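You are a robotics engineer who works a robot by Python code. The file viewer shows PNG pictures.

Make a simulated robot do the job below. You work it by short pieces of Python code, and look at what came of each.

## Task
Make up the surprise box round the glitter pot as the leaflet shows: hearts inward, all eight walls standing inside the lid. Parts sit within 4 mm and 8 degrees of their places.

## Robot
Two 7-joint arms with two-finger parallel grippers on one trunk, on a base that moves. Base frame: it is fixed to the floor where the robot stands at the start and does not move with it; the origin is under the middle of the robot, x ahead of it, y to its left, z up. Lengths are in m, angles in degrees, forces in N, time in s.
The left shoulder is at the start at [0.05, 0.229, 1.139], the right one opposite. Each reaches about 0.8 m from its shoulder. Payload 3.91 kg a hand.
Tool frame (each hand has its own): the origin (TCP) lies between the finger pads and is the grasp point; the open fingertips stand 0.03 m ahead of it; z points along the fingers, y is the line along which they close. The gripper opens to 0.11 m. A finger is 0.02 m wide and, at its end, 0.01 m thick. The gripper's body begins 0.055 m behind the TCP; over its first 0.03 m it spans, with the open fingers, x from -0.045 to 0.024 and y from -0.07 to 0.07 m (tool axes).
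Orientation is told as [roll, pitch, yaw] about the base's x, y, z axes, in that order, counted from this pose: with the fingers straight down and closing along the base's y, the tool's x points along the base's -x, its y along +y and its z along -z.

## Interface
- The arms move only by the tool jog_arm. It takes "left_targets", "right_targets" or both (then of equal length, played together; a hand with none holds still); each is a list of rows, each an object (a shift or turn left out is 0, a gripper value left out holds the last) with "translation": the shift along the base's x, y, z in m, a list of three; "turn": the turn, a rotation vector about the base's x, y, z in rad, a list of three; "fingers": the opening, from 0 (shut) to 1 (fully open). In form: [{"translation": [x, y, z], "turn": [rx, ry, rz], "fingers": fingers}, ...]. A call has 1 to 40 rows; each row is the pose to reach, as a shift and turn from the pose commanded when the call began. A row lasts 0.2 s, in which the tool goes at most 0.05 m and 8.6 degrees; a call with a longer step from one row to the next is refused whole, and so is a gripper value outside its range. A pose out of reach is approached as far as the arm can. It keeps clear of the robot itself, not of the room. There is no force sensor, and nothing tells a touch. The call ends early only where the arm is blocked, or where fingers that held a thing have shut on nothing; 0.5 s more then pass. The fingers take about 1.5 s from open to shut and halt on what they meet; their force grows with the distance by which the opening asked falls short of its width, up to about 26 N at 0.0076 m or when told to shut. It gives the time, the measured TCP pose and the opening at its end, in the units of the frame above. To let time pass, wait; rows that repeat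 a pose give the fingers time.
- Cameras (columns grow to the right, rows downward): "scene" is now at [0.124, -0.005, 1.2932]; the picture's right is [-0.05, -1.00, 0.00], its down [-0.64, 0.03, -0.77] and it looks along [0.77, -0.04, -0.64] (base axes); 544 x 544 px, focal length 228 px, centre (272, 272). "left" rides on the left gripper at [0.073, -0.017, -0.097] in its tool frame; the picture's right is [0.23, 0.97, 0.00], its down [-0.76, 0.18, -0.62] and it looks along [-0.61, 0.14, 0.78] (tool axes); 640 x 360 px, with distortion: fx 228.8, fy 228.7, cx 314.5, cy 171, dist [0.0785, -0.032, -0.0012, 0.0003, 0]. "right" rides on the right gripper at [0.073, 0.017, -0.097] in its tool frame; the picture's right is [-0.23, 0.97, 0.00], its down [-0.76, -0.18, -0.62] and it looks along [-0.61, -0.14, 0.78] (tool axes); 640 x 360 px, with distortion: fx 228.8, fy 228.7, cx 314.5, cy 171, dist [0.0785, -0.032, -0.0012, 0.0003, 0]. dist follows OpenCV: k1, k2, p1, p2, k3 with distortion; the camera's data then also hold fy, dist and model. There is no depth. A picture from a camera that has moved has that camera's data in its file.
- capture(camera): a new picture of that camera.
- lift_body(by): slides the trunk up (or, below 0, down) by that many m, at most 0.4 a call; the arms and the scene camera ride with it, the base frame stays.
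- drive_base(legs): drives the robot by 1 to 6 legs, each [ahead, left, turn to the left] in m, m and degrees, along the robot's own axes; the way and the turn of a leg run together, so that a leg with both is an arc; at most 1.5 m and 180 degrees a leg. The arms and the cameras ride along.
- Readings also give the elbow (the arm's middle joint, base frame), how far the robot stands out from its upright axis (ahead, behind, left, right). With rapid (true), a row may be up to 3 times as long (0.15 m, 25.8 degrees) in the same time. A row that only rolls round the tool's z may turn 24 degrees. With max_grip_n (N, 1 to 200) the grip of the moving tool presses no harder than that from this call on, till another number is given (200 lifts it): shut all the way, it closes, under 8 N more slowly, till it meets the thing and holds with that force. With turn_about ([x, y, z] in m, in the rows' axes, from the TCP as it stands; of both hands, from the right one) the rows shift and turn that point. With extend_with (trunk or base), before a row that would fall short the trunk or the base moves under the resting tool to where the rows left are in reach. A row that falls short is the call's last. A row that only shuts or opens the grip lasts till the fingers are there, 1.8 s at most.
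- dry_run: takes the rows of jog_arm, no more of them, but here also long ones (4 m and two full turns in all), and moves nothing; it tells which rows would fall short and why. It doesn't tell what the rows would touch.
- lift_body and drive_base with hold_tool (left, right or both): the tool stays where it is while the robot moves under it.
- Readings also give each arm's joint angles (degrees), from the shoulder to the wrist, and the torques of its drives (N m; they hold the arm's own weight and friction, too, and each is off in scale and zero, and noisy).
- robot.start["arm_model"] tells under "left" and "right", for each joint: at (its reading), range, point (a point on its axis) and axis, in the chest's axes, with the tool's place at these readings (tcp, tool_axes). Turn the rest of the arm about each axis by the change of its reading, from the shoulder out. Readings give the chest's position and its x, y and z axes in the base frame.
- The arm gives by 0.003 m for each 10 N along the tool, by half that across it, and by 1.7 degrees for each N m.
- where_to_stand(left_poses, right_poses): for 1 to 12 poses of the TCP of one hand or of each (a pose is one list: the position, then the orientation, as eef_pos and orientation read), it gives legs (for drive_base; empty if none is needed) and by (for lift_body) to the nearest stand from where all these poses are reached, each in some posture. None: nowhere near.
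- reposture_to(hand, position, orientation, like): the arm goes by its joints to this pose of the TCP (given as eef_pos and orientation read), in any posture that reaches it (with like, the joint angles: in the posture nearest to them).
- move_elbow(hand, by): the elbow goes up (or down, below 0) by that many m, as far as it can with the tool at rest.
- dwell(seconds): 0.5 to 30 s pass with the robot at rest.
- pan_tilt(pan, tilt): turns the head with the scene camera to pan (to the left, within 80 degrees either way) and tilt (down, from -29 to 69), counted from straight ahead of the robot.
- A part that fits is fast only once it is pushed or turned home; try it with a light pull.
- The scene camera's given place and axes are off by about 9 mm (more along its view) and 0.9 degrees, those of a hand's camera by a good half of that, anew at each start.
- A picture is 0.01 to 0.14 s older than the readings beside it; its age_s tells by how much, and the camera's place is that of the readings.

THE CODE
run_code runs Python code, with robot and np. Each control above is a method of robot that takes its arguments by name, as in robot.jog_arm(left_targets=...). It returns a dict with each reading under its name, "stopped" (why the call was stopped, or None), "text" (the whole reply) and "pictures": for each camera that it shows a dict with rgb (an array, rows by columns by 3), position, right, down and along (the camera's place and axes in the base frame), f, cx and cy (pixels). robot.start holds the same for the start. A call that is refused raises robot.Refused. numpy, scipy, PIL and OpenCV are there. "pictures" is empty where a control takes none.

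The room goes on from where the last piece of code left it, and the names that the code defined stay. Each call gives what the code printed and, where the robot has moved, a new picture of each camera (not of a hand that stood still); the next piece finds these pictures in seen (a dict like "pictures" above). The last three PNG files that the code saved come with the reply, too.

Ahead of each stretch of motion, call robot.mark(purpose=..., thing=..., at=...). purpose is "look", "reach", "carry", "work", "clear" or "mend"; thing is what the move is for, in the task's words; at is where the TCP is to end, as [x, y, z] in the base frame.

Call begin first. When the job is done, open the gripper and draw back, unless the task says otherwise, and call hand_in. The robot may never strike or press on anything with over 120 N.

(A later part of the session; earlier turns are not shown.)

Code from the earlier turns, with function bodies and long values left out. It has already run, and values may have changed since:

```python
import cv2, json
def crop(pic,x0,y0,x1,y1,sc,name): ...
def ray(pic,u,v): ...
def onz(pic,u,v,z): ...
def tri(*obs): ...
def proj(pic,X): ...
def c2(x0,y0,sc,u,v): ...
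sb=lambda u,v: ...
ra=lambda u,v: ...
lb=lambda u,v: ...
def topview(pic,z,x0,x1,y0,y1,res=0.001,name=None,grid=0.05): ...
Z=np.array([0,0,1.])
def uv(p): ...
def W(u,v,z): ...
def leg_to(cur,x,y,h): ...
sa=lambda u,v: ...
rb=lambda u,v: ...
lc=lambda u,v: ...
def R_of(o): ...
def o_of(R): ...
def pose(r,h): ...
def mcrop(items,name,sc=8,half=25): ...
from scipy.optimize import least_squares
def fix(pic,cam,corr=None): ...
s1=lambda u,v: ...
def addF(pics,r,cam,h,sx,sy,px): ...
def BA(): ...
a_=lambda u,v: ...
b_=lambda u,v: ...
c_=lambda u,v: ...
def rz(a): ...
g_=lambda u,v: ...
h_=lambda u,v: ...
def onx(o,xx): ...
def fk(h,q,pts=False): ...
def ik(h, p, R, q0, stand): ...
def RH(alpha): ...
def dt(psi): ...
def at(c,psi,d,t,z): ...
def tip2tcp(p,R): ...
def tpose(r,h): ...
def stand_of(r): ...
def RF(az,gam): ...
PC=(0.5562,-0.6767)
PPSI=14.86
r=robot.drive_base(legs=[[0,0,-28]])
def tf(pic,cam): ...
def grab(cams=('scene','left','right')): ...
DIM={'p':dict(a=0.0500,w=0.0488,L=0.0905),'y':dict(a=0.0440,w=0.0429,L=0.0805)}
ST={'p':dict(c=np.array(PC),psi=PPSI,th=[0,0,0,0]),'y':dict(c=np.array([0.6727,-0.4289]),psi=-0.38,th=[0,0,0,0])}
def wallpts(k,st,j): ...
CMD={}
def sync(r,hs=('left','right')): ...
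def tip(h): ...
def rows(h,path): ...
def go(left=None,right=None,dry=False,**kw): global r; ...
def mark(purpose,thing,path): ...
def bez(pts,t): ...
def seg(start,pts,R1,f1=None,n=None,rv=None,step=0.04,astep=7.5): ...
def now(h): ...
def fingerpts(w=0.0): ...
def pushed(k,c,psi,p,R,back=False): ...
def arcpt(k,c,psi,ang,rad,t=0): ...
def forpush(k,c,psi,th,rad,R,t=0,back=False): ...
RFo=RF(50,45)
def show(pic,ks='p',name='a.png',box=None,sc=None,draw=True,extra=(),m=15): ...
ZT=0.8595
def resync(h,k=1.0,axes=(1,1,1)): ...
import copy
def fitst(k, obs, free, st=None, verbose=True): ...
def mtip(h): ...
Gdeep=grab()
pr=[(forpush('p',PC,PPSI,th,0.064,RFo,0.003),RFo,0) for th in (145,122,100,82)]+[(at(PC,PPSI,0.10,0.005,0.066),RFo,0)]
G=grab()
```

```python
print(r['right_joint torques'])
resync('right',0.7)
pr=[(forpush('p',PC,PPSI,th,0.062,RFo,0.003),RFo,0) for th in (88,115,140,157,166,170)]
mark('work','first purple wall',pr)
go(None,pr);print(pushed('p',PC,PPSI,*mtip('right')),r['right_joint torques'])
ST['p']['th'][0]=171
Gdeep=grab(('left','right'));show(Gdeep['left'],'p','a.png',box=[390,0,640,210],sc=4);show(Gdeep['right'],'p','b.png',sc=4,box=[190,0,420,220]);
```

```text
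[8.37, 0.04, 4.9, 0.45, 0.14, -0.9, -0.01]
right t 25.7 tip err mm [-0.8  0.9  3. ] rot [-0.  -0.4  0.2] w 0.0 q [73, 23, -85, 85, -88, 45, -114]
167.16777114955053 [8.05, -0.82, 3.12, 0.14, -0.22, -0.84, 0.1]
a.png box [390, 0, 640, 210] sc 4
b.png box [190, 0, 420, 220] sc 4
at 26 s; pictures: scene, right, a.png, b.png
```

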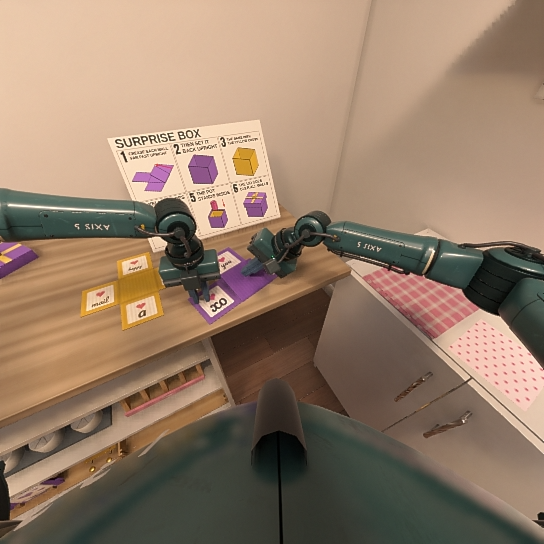

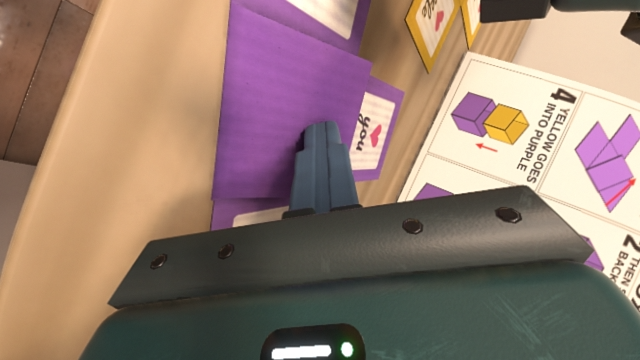

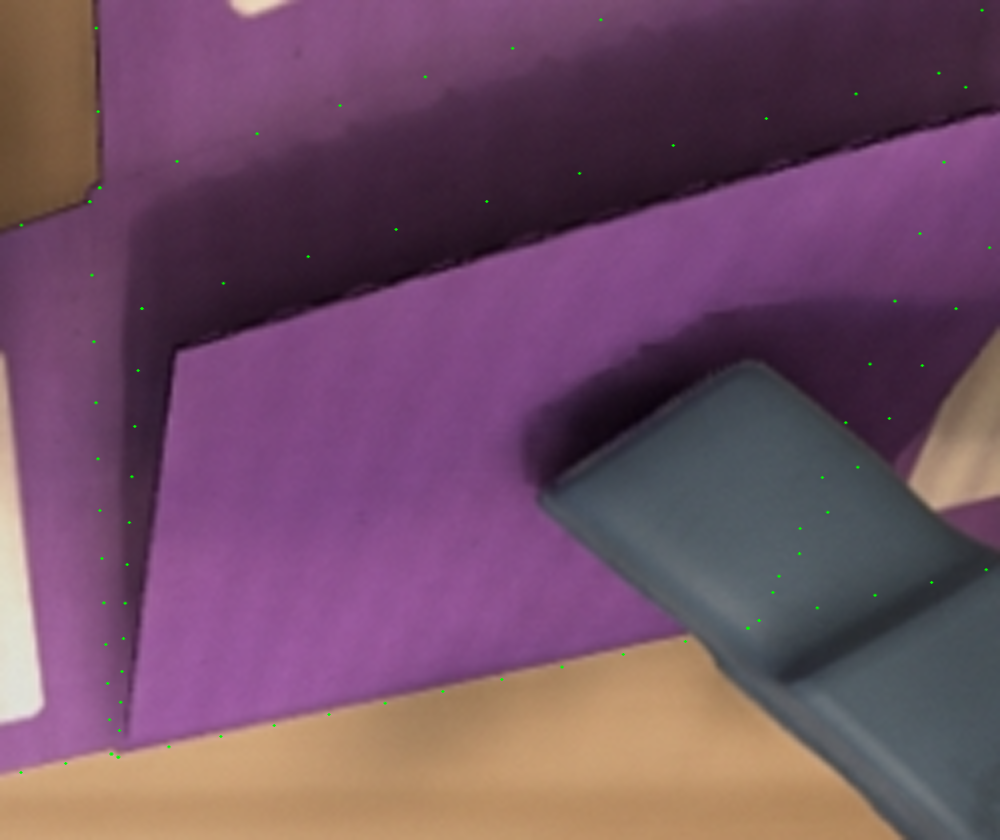

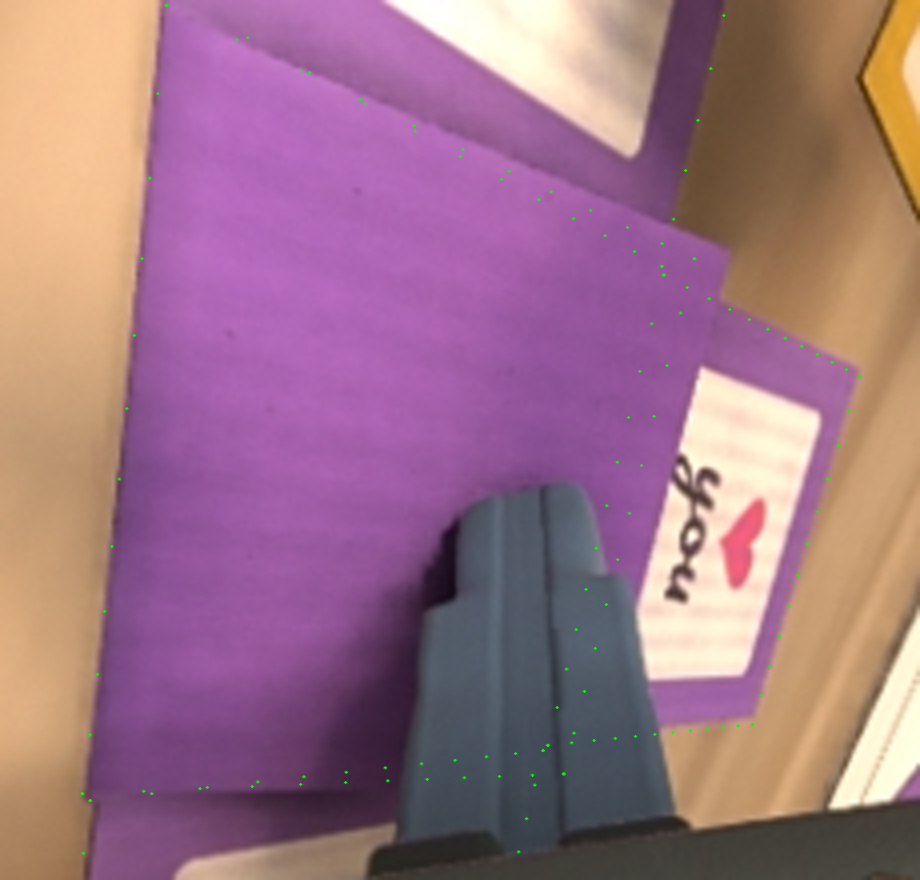

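```python
r=robot.dwell(seconds=3)
print(r['right_joint torques'],mtip('right')[0]-tip('right'))
pr=[(forpush('p',PC,PPSI,th,0.064,RFo,0.003),RFo,0) for th in (145,122,100,82)]+[(at(PC,PPSI,0.10,0.005,0.066),RFo,0)]
mark('work','first purple wall',pr)
go(None,pr);print(r['right_joint torques'])
ST['p']['th'][0]=82
G=grab();show(G['right'],'p','b.png',sc=3);show(G['scene'],'p','c.png');
```

```text
[8.19, -1.11, 3.06, 0.03, -0.13, -0.36, 0.06] [-0.0003  0.0009  0.0029]
right t 30.2 tip err mm [ 0.8 -1.2 -1. ] rot [-0.3 -0.2 -0. ] w 0.0 q [75, 43, -84, 112, -92, 46, -104]
[8.12, 1.1, 5.16, 0.75, 0.16, -0.88, 0.0]
b.png box [271, 0, 429, 260] sc 3
c.png box [171, 231, 311, 339] sc 5
at 30 s; pictures: scene, right, b.png, c.png
```

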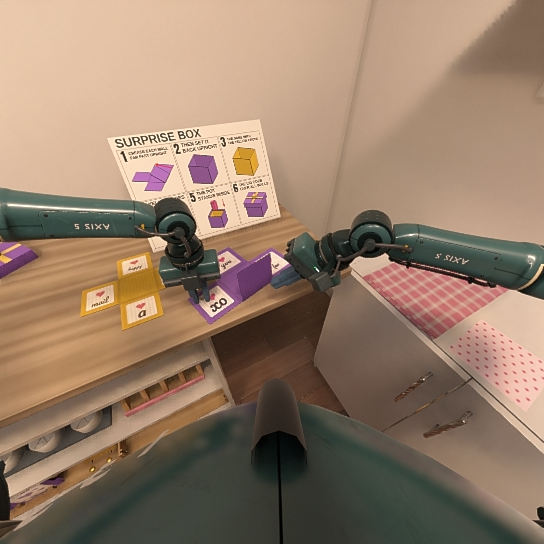

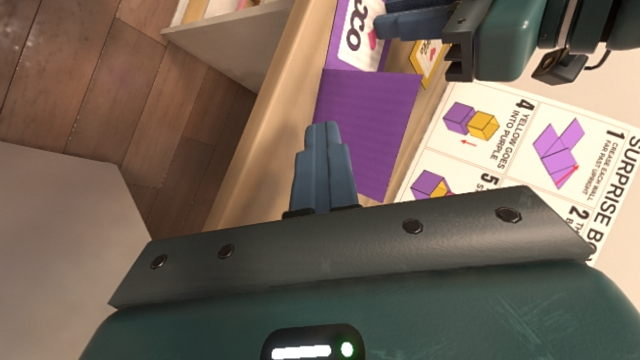

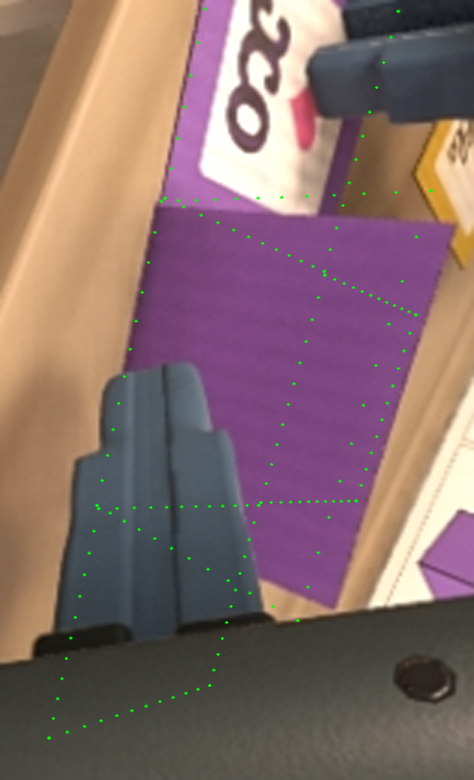

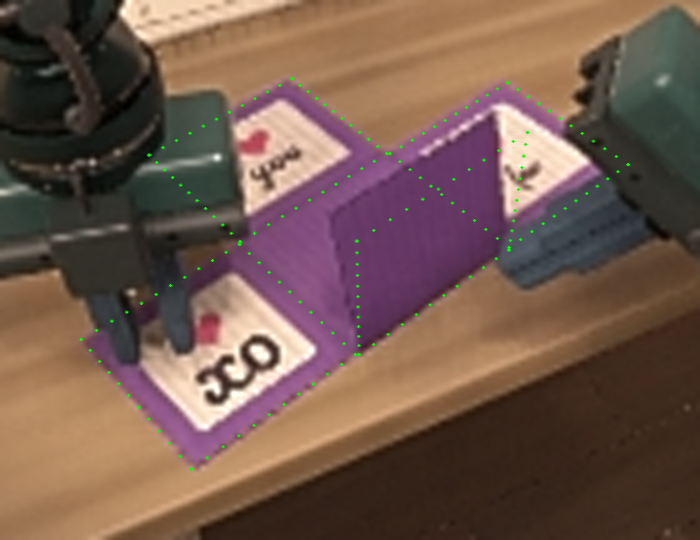

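```python
TK=0.0015
def handboxes(rr):
    B=[]
    for h in ('left','right'):
        p,R=tpose(rr,h);w=rr[h+'_grip_width']/2;cy=-0.017 if h=='left' else 0.017
        for lo,hi,tag in [((-.012,w-.001,-.056),(.012,w+.019,.006),''),((-.012,-w-.019,-.056),(.012,-w+.001,.006),''),((-.011,w-.001,0),(.011,w+.011,.032),''),((-.011,-w-.011,0),(.011,-w+.001,.032),''),
                      ((-.026,-max(.058,w+.02),-.11),(.0255,max(.058,w+.02),-.050),''),((-.045,-.045,-.24),(.045,.045,-.11),h),((.05,cy-.028,-.145),(.11,cy+.028,-.08),h)]:
            B.append((p,R,np.array(lo),np.array(hi),tag))
    return B
def hidden(o,X,cam,panels,skip,B):
    D=X-o;hid=np.zeros(len(X),bool)
    for p,R,lo,hi,tag in B:
        if tag==cam: continue
        oo=R.T@(o-p);dd=D@R+1e-12;t1=(lo-oo)/dd;t2=(hi-oo)/dd
        tn=np.minimum(t1,t2).max(1);tx=np.maximum(t1,t2).min(1);hid|=(tn<tx)&(tx>0)&(tn<1)
    for key,P in panels:
        if key==skip: continue
        e1=P[1]-P[0];e2=P[3]-P[0];n=np.cross(e1,e2);t=((P[0]-o)@n)/(D@n+1e-15);Y=o+D*t[:,None]-P[0]
        a=Y@e1/(e1@e1);b=Y@e2/(e2@e2)
        hid|=(t>0)&((1-t)*np.linalg.norm(D,axis=1)>0.003)&(a>-.04)&(a<1.04)&(b>-.04)&(b<1.04)
    return hid
def ishue(k,c):
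    R_,G_,B_=c[...,0]+1,c[...,1]+1,c[...,2]+1
    return (B_>1.18*G_)&(R_>1.18*G_) if k=='p' else (B_<0.47*G_)&(G_>0.45*R_)
def autofit(k,pics,free,rr=None,wins=(0.012,0.006,0.003,0.002),verbose=True,edges=((0,1),(1,2),(2,3),(3,0))):
    rr=rr or r;B=handboxes(rr);st=copy.deepcopy(ST[k])
    ims={c:cv2.GaussianBlur(p['rgb'].astype(np.float32),(0,0),0.6) for c,p in pics.items()}
    def put(st,x):
        s_=copy.deepcopy(st);i=0
        for f in free:
            if f=='c': s_['c']=st['c']+x[i:i+2]*0.001;i+=2
            elif f=='psi': s_['psi']+=x[i];i+=1
            elif f=='z': s_['z']=st.get('z',0.0005)+x[i]*0.001;i+=1
            elif f=='tilt': s_['tilt']=np.array(st.get('tilt',[0,0]))+x[i:i+2];i+=2
            else: s_['th'][f]+=x[i];i+=1
        return s_
    for win in wins:
        panels=[((kk,j),wallpts(kk,st if kk==k else ST[kk],j)) for kk in 'py' for j in range(4)];M=[]
        for cam,pic in pics.items():
            o=pic['position'];H_,W_=pic['rgb'].shape[:2]
            for j in range(4):
                P=wallpts(k,st,j);nn=np.cross(P[1]-P[0],P[3]-P[0]);nn/=np.linalg.norm(nn) # inner face normal
                for a,b in edges:
                    if (a,b)==(3,0) and (st['th'][j]<45 or (o-P[0])@nn>-0.01): continue
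                    lam=np.linspace(0.08,0.92,12);X=P[a]+(P[b]-P[a])*lam[:,None];rel=X-o;dist=np.linalg.norm(rel,axis=1)
                    ok=(rel@pic['along']/dist>0.52)&~hidden(o,X,cam,panels,(k,j),B)
                    m=np.cross(P[a]-o,P[b]-o);m/=np.linalg.norm(m);sg_=-np.sign((P.mean(0)-o)@m);m*=sg_
                    off=abs(nn@m)*TK/2
                    for l_,x_,d_ in zip(lam[ok],X[ok],dist[ok]):
                        w_=max(win,2.0*d_/pic['f']);ss=np.linspace(-w_,w_,41);px=proj(pic,x_+(ss+off)[:,None]*m)
                        if px[:,0].min()<2 or px[:,1].min()<2 or px[:,0].max()>W_-3 or px[:,1].max()>H_-3: continue
                        dv=px[-1]-px[0];dv/=np.linalg.norm(dv)
                        sm=lambda q:cv2.remap(ims[cam],q[None,:,0].astype(np.float32),q[None,:,1].astype(np.float32),cv2.INTER_LINEAR)[0]
                        g=np.linalg.norm(sm(px+0.7*dv)-sm(px-0.7*dv),axis=1);g2=g*ishue(k,sm(px-1.8*dv))*np.exp(-0.5*(ss/w_)**2)
                        pk=np.r_[False,(g[1:-1]>=g[:-2])&(g[1:-1]>=g[2:]),False];g2=g2*pk;i=g2.argmax()
                        if g2[i]<9: continue
                        M.append((j,a,b,o,x_+(ss[i]+off)*m,sg_,np.hypot(0.0005,0.35*d_/pic['f']),cam))
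        J=np.array([m[0] for m in M]);A=np.array([m[1] for m in M]);Bb=np.array([m[2] for m in M]);O=np.array([m[3] for m in M]);Y=np.array([m[4] for m in M]);SG=np.array([m[5] for m in M]);SD=np.array([m[6] for m in M])
        def res(x):
            s_=put(st,x);P=np.array([wallpts(k,s_,j) for j in range(4)]);N=np.cross(P[:,1]-P[:,0],P[:,3]-P[:,0]);N/=np.linalg.norm(N,axis=1)[:,None]
            m=np.cross(P[J,A]-O,P[J,Bb]-O);m*=(SG/np.linalg.norm(m,axis=1))[:,None]
            return np.r_[(((Y-O)*m).sum(1)-abs((N[J]*m).sum(1))*TK/2)/SD,x*0.1]
        so=least_squares(res,np.zeros(len(free)+('c' in free)+('tilt' in free)),loss='cauchy',f_scale=max(1,win/0.002));st=put(st,so.x)
    if verbose: print(k,list(pics),'c',st['c'],'psi %.1f'%st['psi'],'th',np.round(st['th'],1),{f:np.round(st[f],4) for f in ('z','tilt') if f in st},'n',np.bincount(J,minlength=4),'med %.2f'%np.median(abs(so.fun)))
    return st
ST['p']['th'][0]=93
for c in G: autofit('p',{c:G[c]},['c','psi',0])
autofit('p',G,['c','psi',0,'z'])
ST['p']=autofit('p',G,['c','psi',0])
show(G['right'],'p','b.png',sc=3);
print(robot.capture(camera='scene')['text'][:200])
```

```text
p ['scene'] c [ 0.5561 -0.6761] psi 15.8 th [94.4  0.   0.   0. ] {} n [45 27 16 17] med 0.39
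p ['left'] c [ 0.5575 -0.6776] psi 14.9 th [99.4  0.   0.   0. ] {} n [12 19  2  0] med 0.39
p ['right'] c [ 0.556  -0.6781] psi 16.0 th [92.3  0.   0.   0. ] {} n [28 11  0  0] med 0.21
p ['scene', 'left', 'right'] c [ 0.5581 -0.6769] psi 15.6 th [94.9  0.   0.   0. ] {'z': np.float64(-0.0022)} n [86 58 19 21] med 0.29
p ['scene', 'left', 'right'] c [ 0.5567 -0.6769] psi 16.0 th [94.2  0.   0.   0. ] {} n [81 50 19 17] med 0.69
b.png box [273, 0, 440, 260] sc 3
taken
at 30 s; pictures: b.png
```

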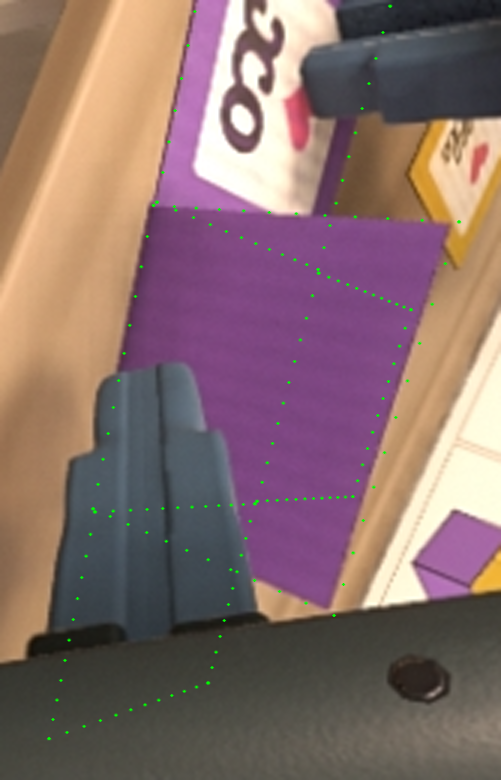

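```python
for k in 'py': ST[k]['z']=-0.001
ST['p']=autofit('p',G,['c','psi',0])
WC={'p':np.array([0.512,-0.68])};WPSI=50
c,ps=ST['p']['c'],ST['p']['psi']
GD=0.047
gp=at(c,ps,GD,0.034,0.069)
pl=seg(now('left'),[tip('left')+0.13*Z,at(c,ps,0.0,-0.07,0.14),gp+0.07*Z,gp+0.033*Z],RH(ps+90),0.36,n=9)
pl+=seg(pl[-1],gp,None,n=2)
pr=seg(now('right'),[at(WC['p'],WPSI,0.17,-0.01,0.07),at(WC['p'],WPSI,0.178,-0.01,-0.005)],RFo,n=5)
go(pl,pr,dry=True)
mark('reach','first purple wall',pl)
go(pl,pr)
G=grab();autofit('p',{'scene':G['scene']},['c','psi',0]);ST['p']=autofit('p',G,['c','psi',0]);show(G['left'],'p','a.png');
```

```text
p ['scene', 'left', 'right'] c [ 0.5577 -0.677 ] psi 15.8 th [94.  0.  0.  0.] {'z': np.float64(-0.001)} n [83 58 19 21] med 0.42
every row is in reach
left t 32.9 tip err mm [ 0.3 -0.6  1.4] rot [0.2 0.2 0. ] w 0.0395 q [100, 11, -103, 76, -78, 82, 18]
right t 32.9 tip err mm [-0.6 -0.3  1.1] rot [-0.3 -0.2  0.2] w 0.0 q [64, 62, -84, 112, -78, 42, -133]
p ['scene'] c [ 0.5571 -0.677 ] psi 15.6 th [94.7  0.   0.   0. ] {'z': np.float64(-0.001)} n [38 36 36 23] med 0.26
p ['scene', 'left', 'right'] c [ 0.5574 -0.6771] psi 15.6 th [95.1  0.   0.   0. ] {'z': np.float64(-0.001)} n [74 46 85 53] med 0.44
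a.png box [37, 0, 368, 252] sc 2
at 33 s; pictures: scene, right, left, a.png
```

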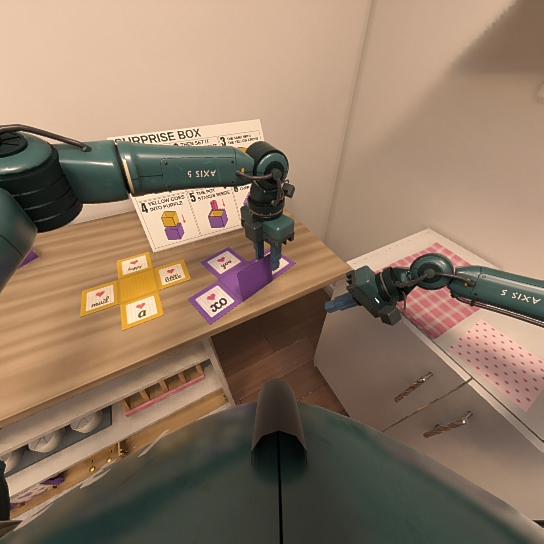

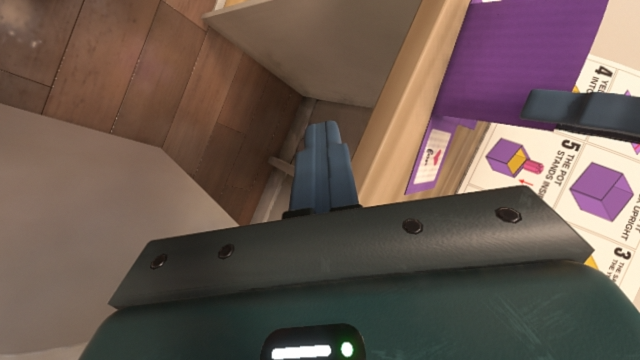

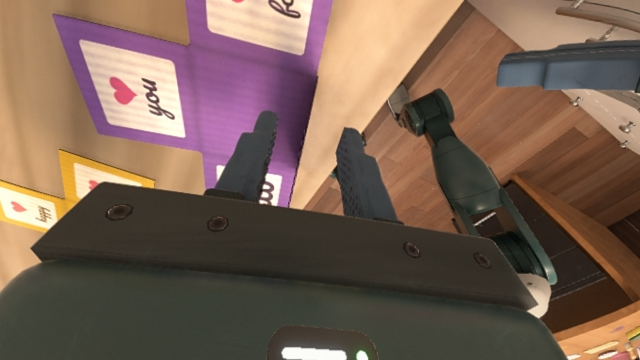

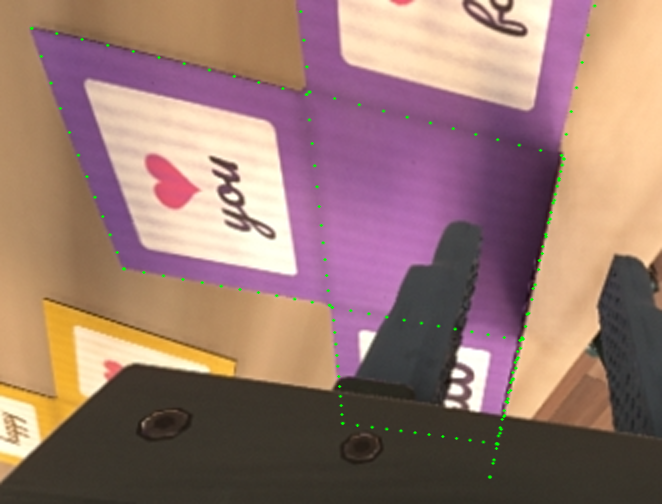

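```python
def turnpath(k,j,c1,psi1,nt=6,lift=0.0007):
    # left hand holds wall j upright; bring the cross to centre c1, yaw psi1
    st=ST[k];p0,R0_,f=now('left');ps=st['psi']-90*j;D,T=dt(ps)
    t_=(p0-at(st['c'],ps,0,0,0))@T;z_=p0[2]-ZT+lift;al=o_of(R0_)[2];ps=ps+((al-90-ps+180)%360-180);D,T=dt(ps)
    c0=(p0-DIM[k]['a']*D-t_*T)[:2];ps1=psi1-90*j;n=int(np.ceil(abs(ps1-ps)/8.3));n=max(n,nt);out=[]
    for i in range(1,n+1):
        s_=min(1,i/nt);s_=s_*s_*(3-2*s_);cc=c0+(c1-c0)*s_;a=ps+(ps1-ps)*i/n
        out.append((at(cc,a,DIM[k]['a'],t_,z_),RH(a+90),0))
    return out
pl=[(tip('left'),CMD['left'][1],0.0)]
mark('reach','first purple wall',pl);go(pl)
G=grab();s_=autofit('p',G,['c','psi',0]);show(G['right'],'p','b.png')
pl=turnpath('p',0,WC['p'],WPSI+90)
mark('work','purple cross',pl);go(pl)
ST['p'].update(c=WC['p'].copy(),psi=WPSI+90);ST['p']['th'][0]=90
G=grab();ST['p']=autofit('p',G,['c','psi',0]);show(G['right'],'p','a.png');show(G['scene'],'p','c.png');
```

```text
left t 33.9 tip err mm [ 0.5 -0.6  1.5] rot [0.1 0.1 0. ] w 0.0004 q [100, 11, -103, 77, -78, 82, 18]
p ['scene', 'left', 'right'] c [ 0.5607 -0.6762] psi 15.8 th [90.5  0.   0.   0. ] {'z': np.float64(-0.001)} n [81 41 84 54] med 0.46
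b.png box [388, 0, 627, 210] sc 3
left t 37.3 tip err mm [0.4 0.4 0.8] rot [-0.2  0.1  0.2] w 0.0004 q [106, 16, -113, 75, -70, 77, 133]
p ['scene', 'left', 'right'] c [ 0.5132 -0.6812] psi 140.3 th [90.5  0.   0.   0. ] {'z': np.float64(-0.001)} n [71 77 72 64] med 0.47
a.png box [344, 0, 591, 190] sc 3
c.png box [177, 232, 327, 361] sc 5
at 37 s; pictures: scene, left, b.png, a.png, c.png
```

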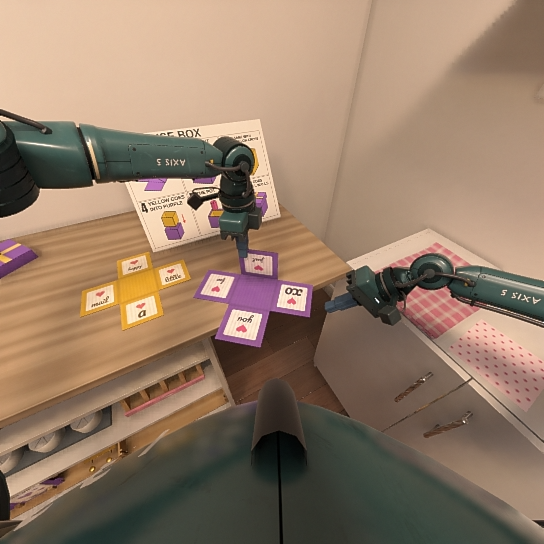

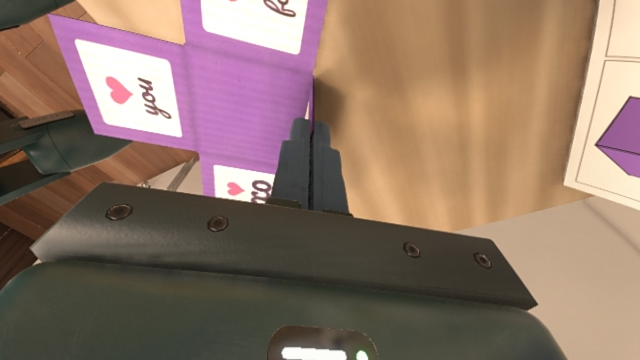

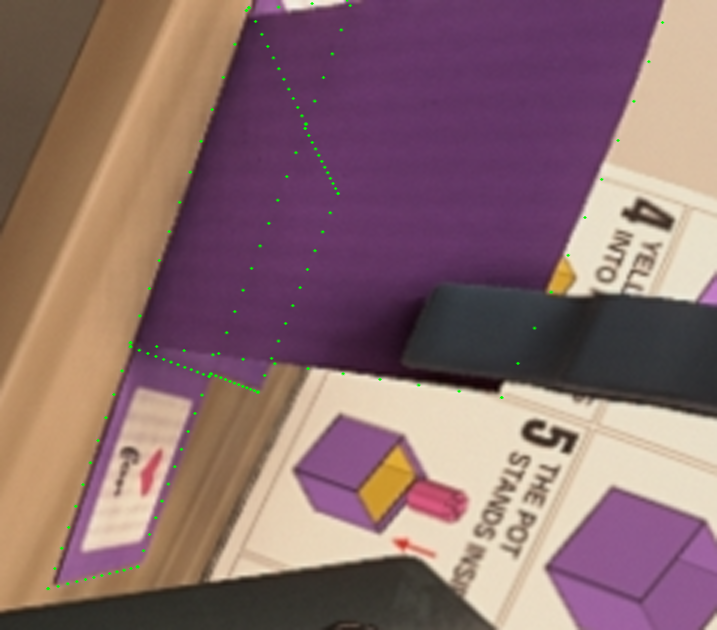

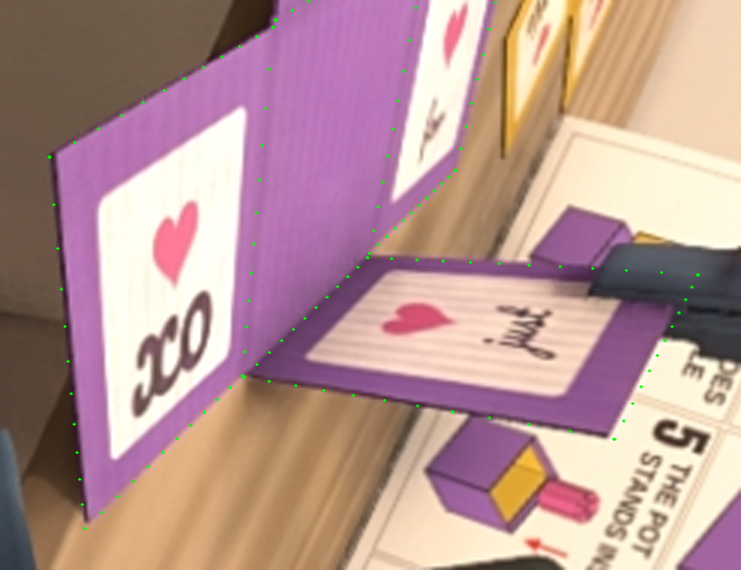

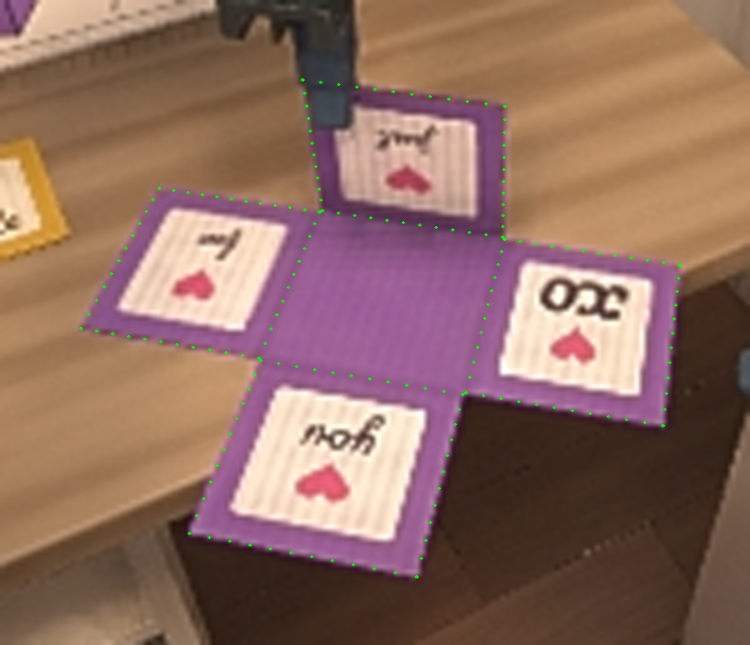

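```python
DIM['p']['L']=0.0897;DIM['y']['L']=0.080
LOG=[]
def crease(k,j,hold,deep=169,flat=True,name='wall',T=-0.008):
    global r,G,Gdeep
    c=ST[k]['c'];ps=ST[k]['psi']-90*j;Lw=DIM[k]['L'];e=DIM[k]['a']+Lw;rad=0.66*Lw;R=RFo
    resync('right',0.6);pr=[]
    if flat:
        pr=[(at(c,ps,e+d,T,z),R,0) for d,z in [(0.012,-0.022),(-0.008,-0.024)]]
        pr+=[(forpush(k,c,ps,th,q*Lw,R,T),R,0) for th,q in [(22,0.84),(42,0.76),(64,0.70)]]
    pr+=[(forpush(k,c,ps,th,rad,R,T),R,0) for th in (88,114,138,156,165,deep)]
    mark('work',name,pr)
    if not go(None,pr): return
    t0=r['time_s'];a=pushed(k,c,ps,*mtip('right'))
    pb=[pr[-1]]*int(round(hold/0.2))+[(forpush(k,c,ps,th,rad+0.002,R,T),R,0) for th in (145,122,100,82)]+[(at(c,ps,DIM[k]['a']+0.05,T,0.72*Lw),R,0)]
    tq=r['right_joint torques'];Gdeep=grab(('right',))
    mark('work',name,pb);go(None,pb)
    ST[k]['th'][j]=90;G=grab()
    s1=autofit(k,{'scene':G['scene']},['c','psi']+list(range(j+1)))
    ST[k]['th'][j]=s1['th'][j]
    ST[k]=autofit(k,G,['c','psi']+list(range(j+1)))
    LOG.append((k,j,round(a,1),hold,round(ST[k]['th'][j],1),tq));print(LOG[-1])
crease('p',1,2.0,name='second purple wall')
show(G['right'],'p','a.png');show(G['scene'],'p','c.png');
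```

```text
right t 39.7 tip err mm [-0.1 -0.3  3.4] rot [ 0.  -0.3  0. ] w 0.0 q [73, 31, -88, 100, -96, 42, -104]
right t 43.7 tip err mm [0.4 0.7 0. ] rot [-0.1 -0.2  0.1] w 0.0 q [74, 50, -82, 112, -84, 47, -114]
p ['scene'] c [ 0.5124 -0.6812] psi 140.1 th [89.2 91.2  0.   0. ] {'z': np.float64(-0.001)} n [24 42 36 36] med 0.27
p ['scene', 'left', 'right'] c [ 0.5126 -0.6812] psi 140.0 th [90.4 91.4  0.   0. ] {'z': np.float64(-0.001)} n [52 86 75 59] med 0.56
('p', 1, np.float64(165.3), 2.0, np.float64(91.4), [6.78, -1.9, 2.71, -0.04, -0.12, -0.24, 0.02])
a.png box [240, 0, 470, 187] sc 3
c.png box [177, 232, 292, 361] sc 6
at 44 s; pictures: scene, right, a.png, c.png
```

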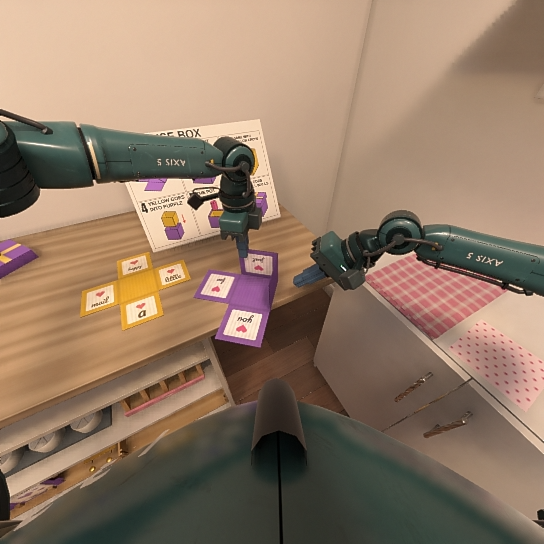

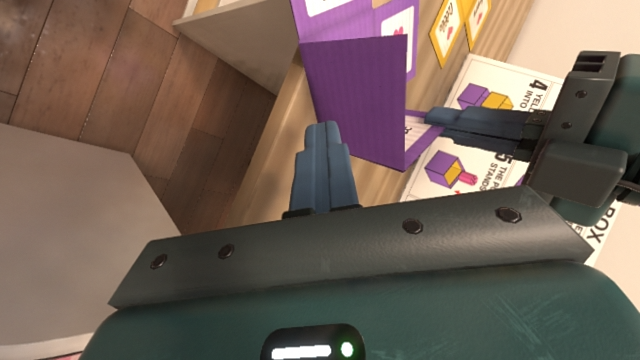

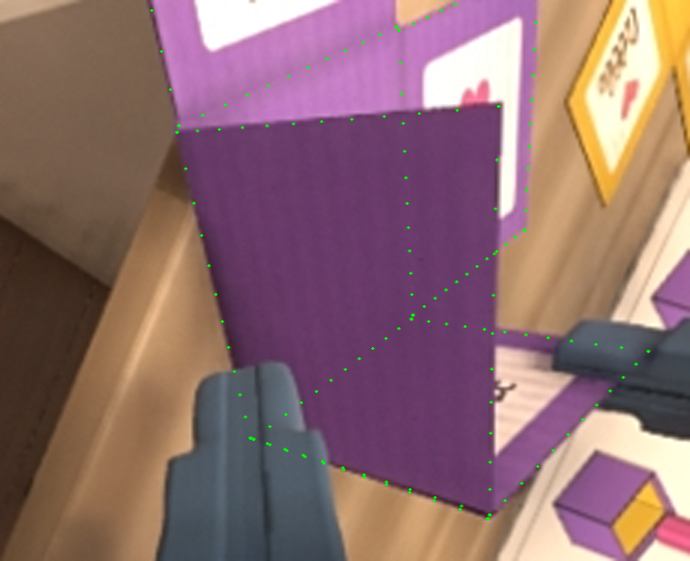

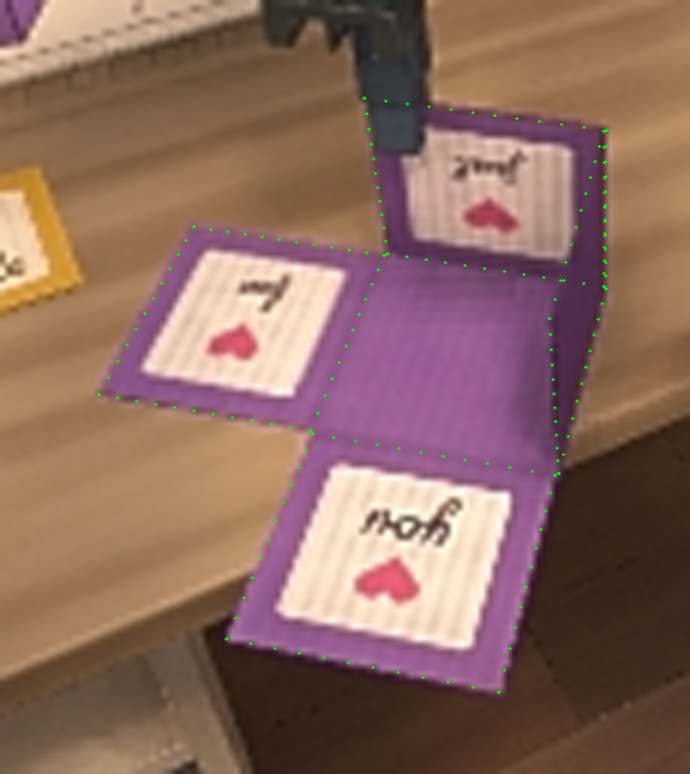

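```python
def standby(k): return at(WC[k],WPSI,DIM[k]['a']+DIM[k]['L']+0.036,-0.008,-0.004)
def regrip(k,j,name,withF=True,tt=None,op=0.25):
    global G
    c=ST[k]['c'];ps=ST[k]['psi']-90*j;D=DIM[k]
    zz=D['L']-0.021;gp=at(c,ps,D['a']+0.5*zz*np.cos(np.radians(ST[k]['th'][j])),D['w']-0.018 if tt is None else tt,zz)
    p0,Ra,f=now('left')
    pl=[(p0,Ra,op),(p0+0.031*Z,Ra,op)]
    pl+=seg(pl[-1],[(p0+gp)/2+0.05*Z,gp+0.031*Z],RH(ps+90),astep=8.4)
    pl+=seg(pl[-1],gp,None,n=2)
    pr=seg(now('right'),[standby(k)+0.06*Z,standby(k)],RFo,n=4) if withF else None
    mark('reach',name,pl);go(pl,pr)
    G=grab();autofit(k,{'scene':G['scene']},['c','psi']+list(range(j+1)));ST[k]=autofit(k,G,['c','psi']+list(range(j+1)))
regrip('p',1,'second purple wall')
show(G['left'],'p','a.png',box=[150,0,450,240],sc=3);show(G['right'],'p','b.png');
```

```text
left t 47.1 tip err mm [0.4 1.2 1.4] rot [ 0.1  0.2 -0.1] w 0.0275 q [101, 8, -104, 75, -76, 81, 53]
right t 47.1 tip err mm [ 0.5  2.  -0.9] rot [-0.1 -0.1  0.1] w 0.0 q [65, 62, -84, 112, -78, 42, -133]
p ['scene'] c [ 0.5127 -0.681 ] psi 140.2 th [89.1 91.2  0.   0. ] {'z': np.float64(-0.001)} n [27 44 36 36] med 0.28
p ['scene', 'left', 'right'] c [ 0.5127 -0.681 ] psi 140.0 th [89.7 91.3  0.   0. ] {'z': np.float64(-0.001)} n [82 85 48 72] med 0.42
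a.png box [150, 0, 450, 240] sc 3
b.png box [406, 0, 621, 163] sc 3
at 47 s; pictures: scene, right, left, a.png, b.png
```

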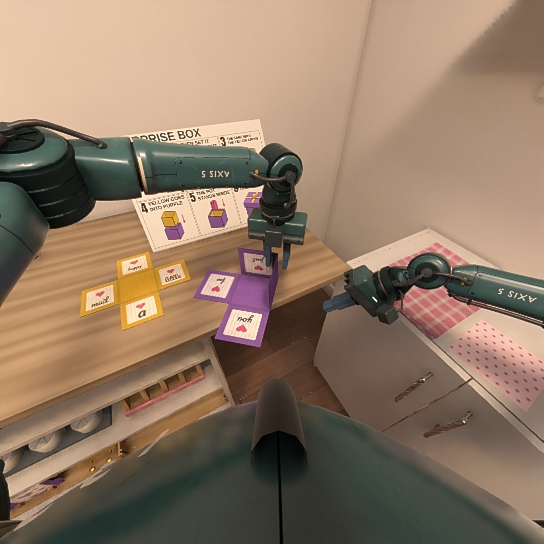

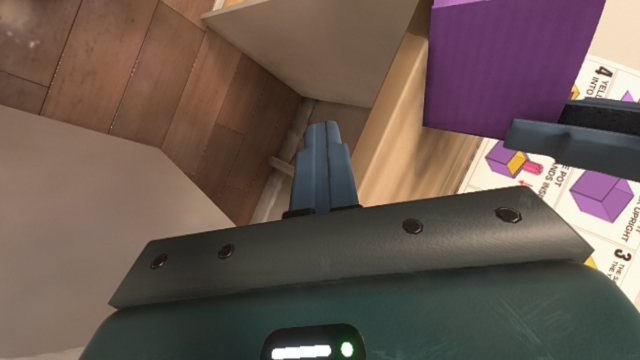

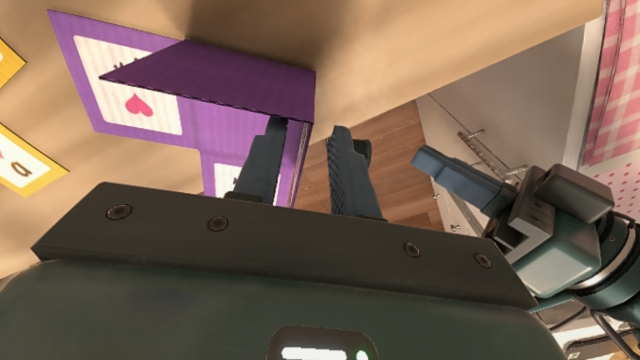

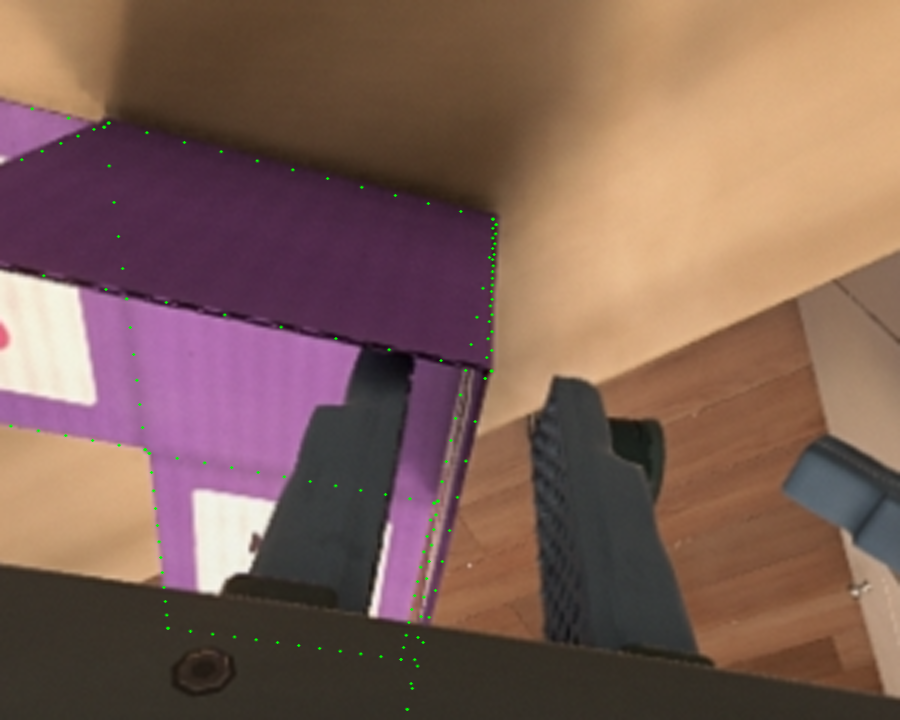

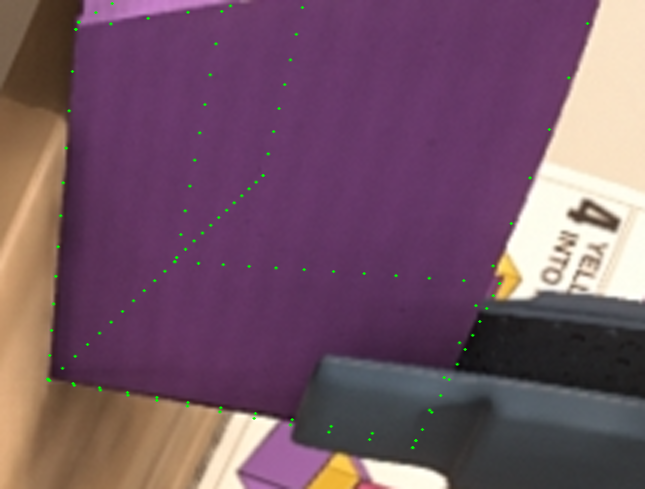

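```python
def gripturn(k,j,name):
    global G
    pl=[(tip('left'),CMD['left'][1],0.0)]+turnpath(k,j,WC[k],WPSI+90*(j+1))
    mark('work',name,pl);ok=go(pl)
    ST[k].update(c=WC[k].copy(),psi=WPSI+90*(j+1));ST[k]['th'][j]=90
    G=grab();ST[k]=autofit(k,G,['c','psi']+list(range(j+1)))
    return ok and np.linalg.norm(ST[k]['c']-WC[k])<0.005 and abs(ST[k]['psi']-WPSI-90*(j+1))<3
if gripturn('p',1,'purple cross'):
    crease('p',2,2.0,name='third purple wall')
show(G['right'],'p','a.png');show(G['scene'],'p','c.png');
```

```text
left t 50.4 tip err mm [ 0.5 -0.   0.8] rot [-0.2  0.2  0. ] w 0.0005 q [105, 16, -112, 75, -71, 77, 133]
p ['scene', 'left', 'right'] c [ 0.5126 -0.68  ] psi 230.3 th [90.1 89.9  0.   0. ] {'z': np.float64(-0.001)} n [97 64 76 72] med 0.90
right t 52.9 tip err mm [-0.5 -0.9  4.2] rot [ 0.  -0.1  0. ] w 0.0 q [73, 31, -88, 100, -96, 42, -104]
right t 56.4 tip err mm [ 0.2 -0.7  1.4] rot [-0.1 -0.2  0.1] w 0.0 q [74, 51, -82, 113, -84, 48, -114]
p ['scene'] c [ 0.5121 -0.6807] psi 230.0 th [90.1 88.3 91.4  0. ] {'z': np.float64(-0.001)} n [31 23 46 36] med 0.34
p ['scene', 'left', 'right'] c [ 0.5139 -0.6816] psi 229.8 th [90.  90.  92.1  0. ] {'z': np.float64(-0.001)} n [95 43 87 75] med 0.84
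('p', 2, np.float64(164.2), 2.0, np.float64(92.1), [7.29, -1.02, 3.22, 1.07, 0.0, -0.44, 0.06])
a.png box [241, 0, 489, 187] sc 3
c.png box [199, 232, 292, 361] sc 6
at 56 s; pictures: scene, right, left, a.png, c.png
```

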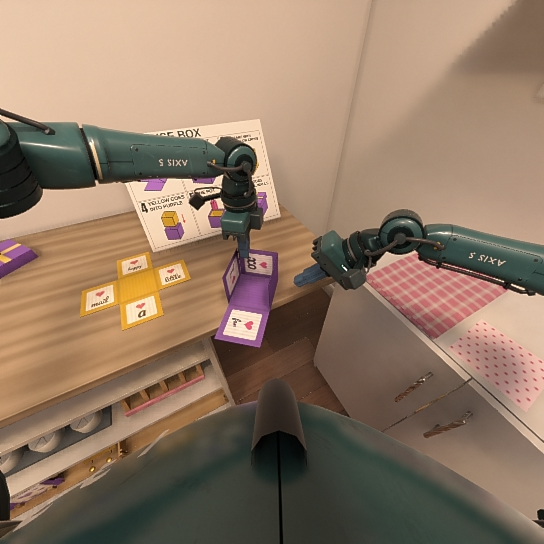

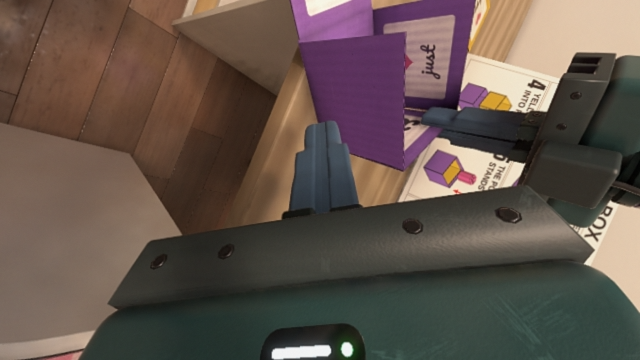

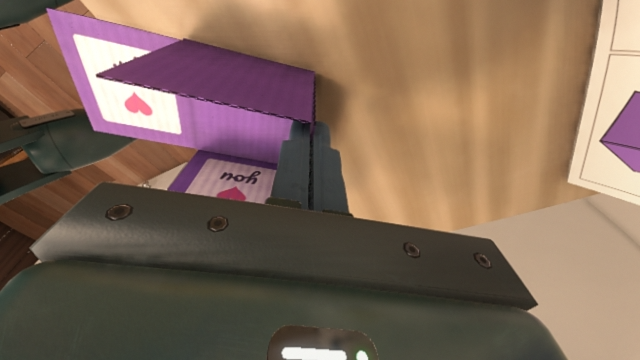

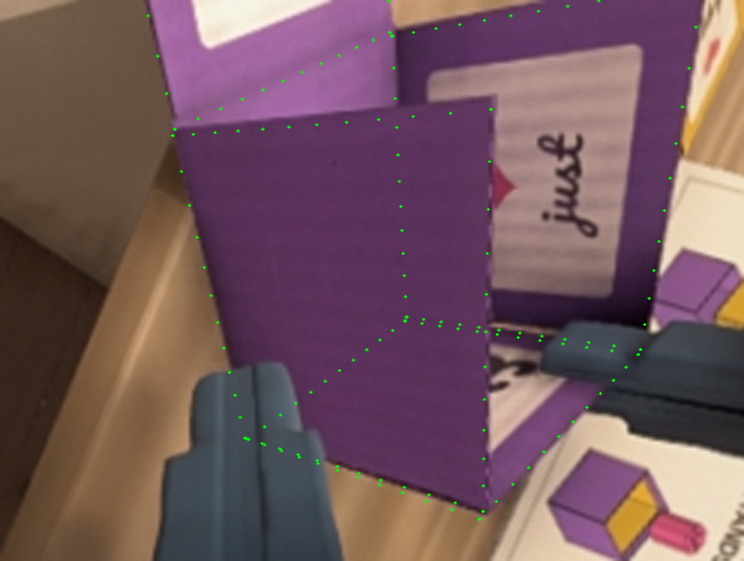

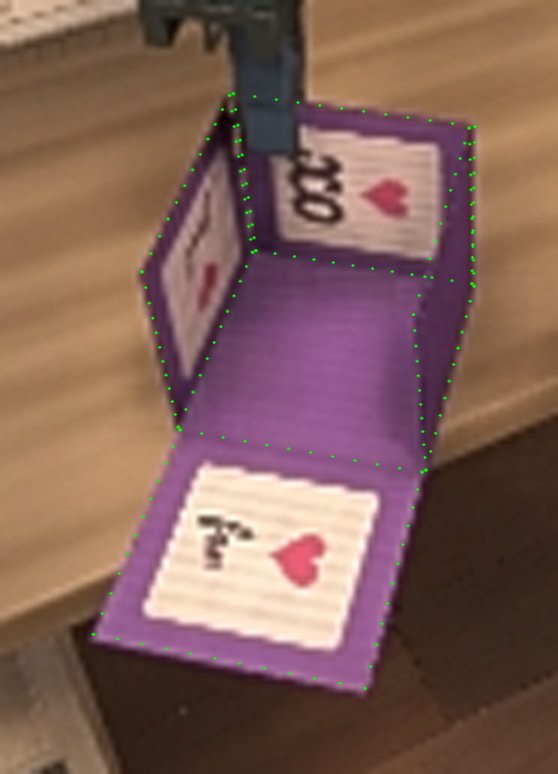

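```python
ST['p']['c']=np.array([0.5127,-0.681]);ST['p']['psi']=230.0
regrip('p',2,'third purple wall')
if np.linalg.norm(ST['p']['c']-WC['p'])<0.005: gripturn('p',2,'purple cross')
for c in G: autofit('p',{c:G[c]},['c','psi',0,1])
show(G['right'],'p','a.png',draw=False);show(G['left'],'p','b.png',box=[80,0,380,220],sc=3);show(G['scene'],'p','c.png');
```

```text
left t 59.7 tip err mm [0.9 0.8 1.6] rot [ 0.1  0.  -0.1] w 0.0273 q [101, 8, -104, 75, -76, 81, 53]
right t 59.7 tip err mm [-0.5 -0.2  0.7] rot [-0.1 -0.1 -0. ] w 0.0 q [65, 62, -83, 112, -78, 42, -133]
p ['scene'] c [ 0.5127 -0.6806] psi 230.0 th [89.9 89.2 91.1  0. ] {'z': np.float64(-0.001)} n [34 26 43 36] med 0.40
p ['scene', 'left', 'right'] c [ 0.5129 -0.6806] psi 229.9 th [90.1 89.2 91.2  0. ] {'z': np.float64(-0.001)} n [46 81 74 48] med 0.47
left t 63.0 tip err mm [-0.5  1.   0.7] rot [0.  0.  0.1] w 0.0006 q [104, 16, -111, 75, -72, 78, 133]
p ['scene', 'left', 'right'] c [ 0.5128 -0.682 ] psi 320.2 th [90.2 89.8 90.7  0. ] {'z': np.float64(-0.001)} n [59 95 58 77] med 0.57
p ['scene'] c [ 0.5122 -0.6821] psi 320.2 th [89.9 89.6 90.7  0. ] {'z': np.float64(-0.001)} n [47 30 27 36] med 0.57
p ['left'] c [ 0.513  -0.6822] psi 319.9 th [90.3 89.7 90.7  0. ] {'z': np.float64(-0.001)} n [11 48  0  5] med 0.15
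p ['right'] c [ 0.515  -0.6796] psi 320.2 th [90.2 88.9 90.7  0. ] {'z': np.float64(-0.001)} n [ 0 17 29 36] med 0.35
a.png box [340, 0, 630, 189] sc 2
b.png box [80, 0, 380, 220] sc 3
c.png box [207, 232, 327, 331] sc 6
at 63 s; pictures: scene, right, a.png, b.png, c.png
```

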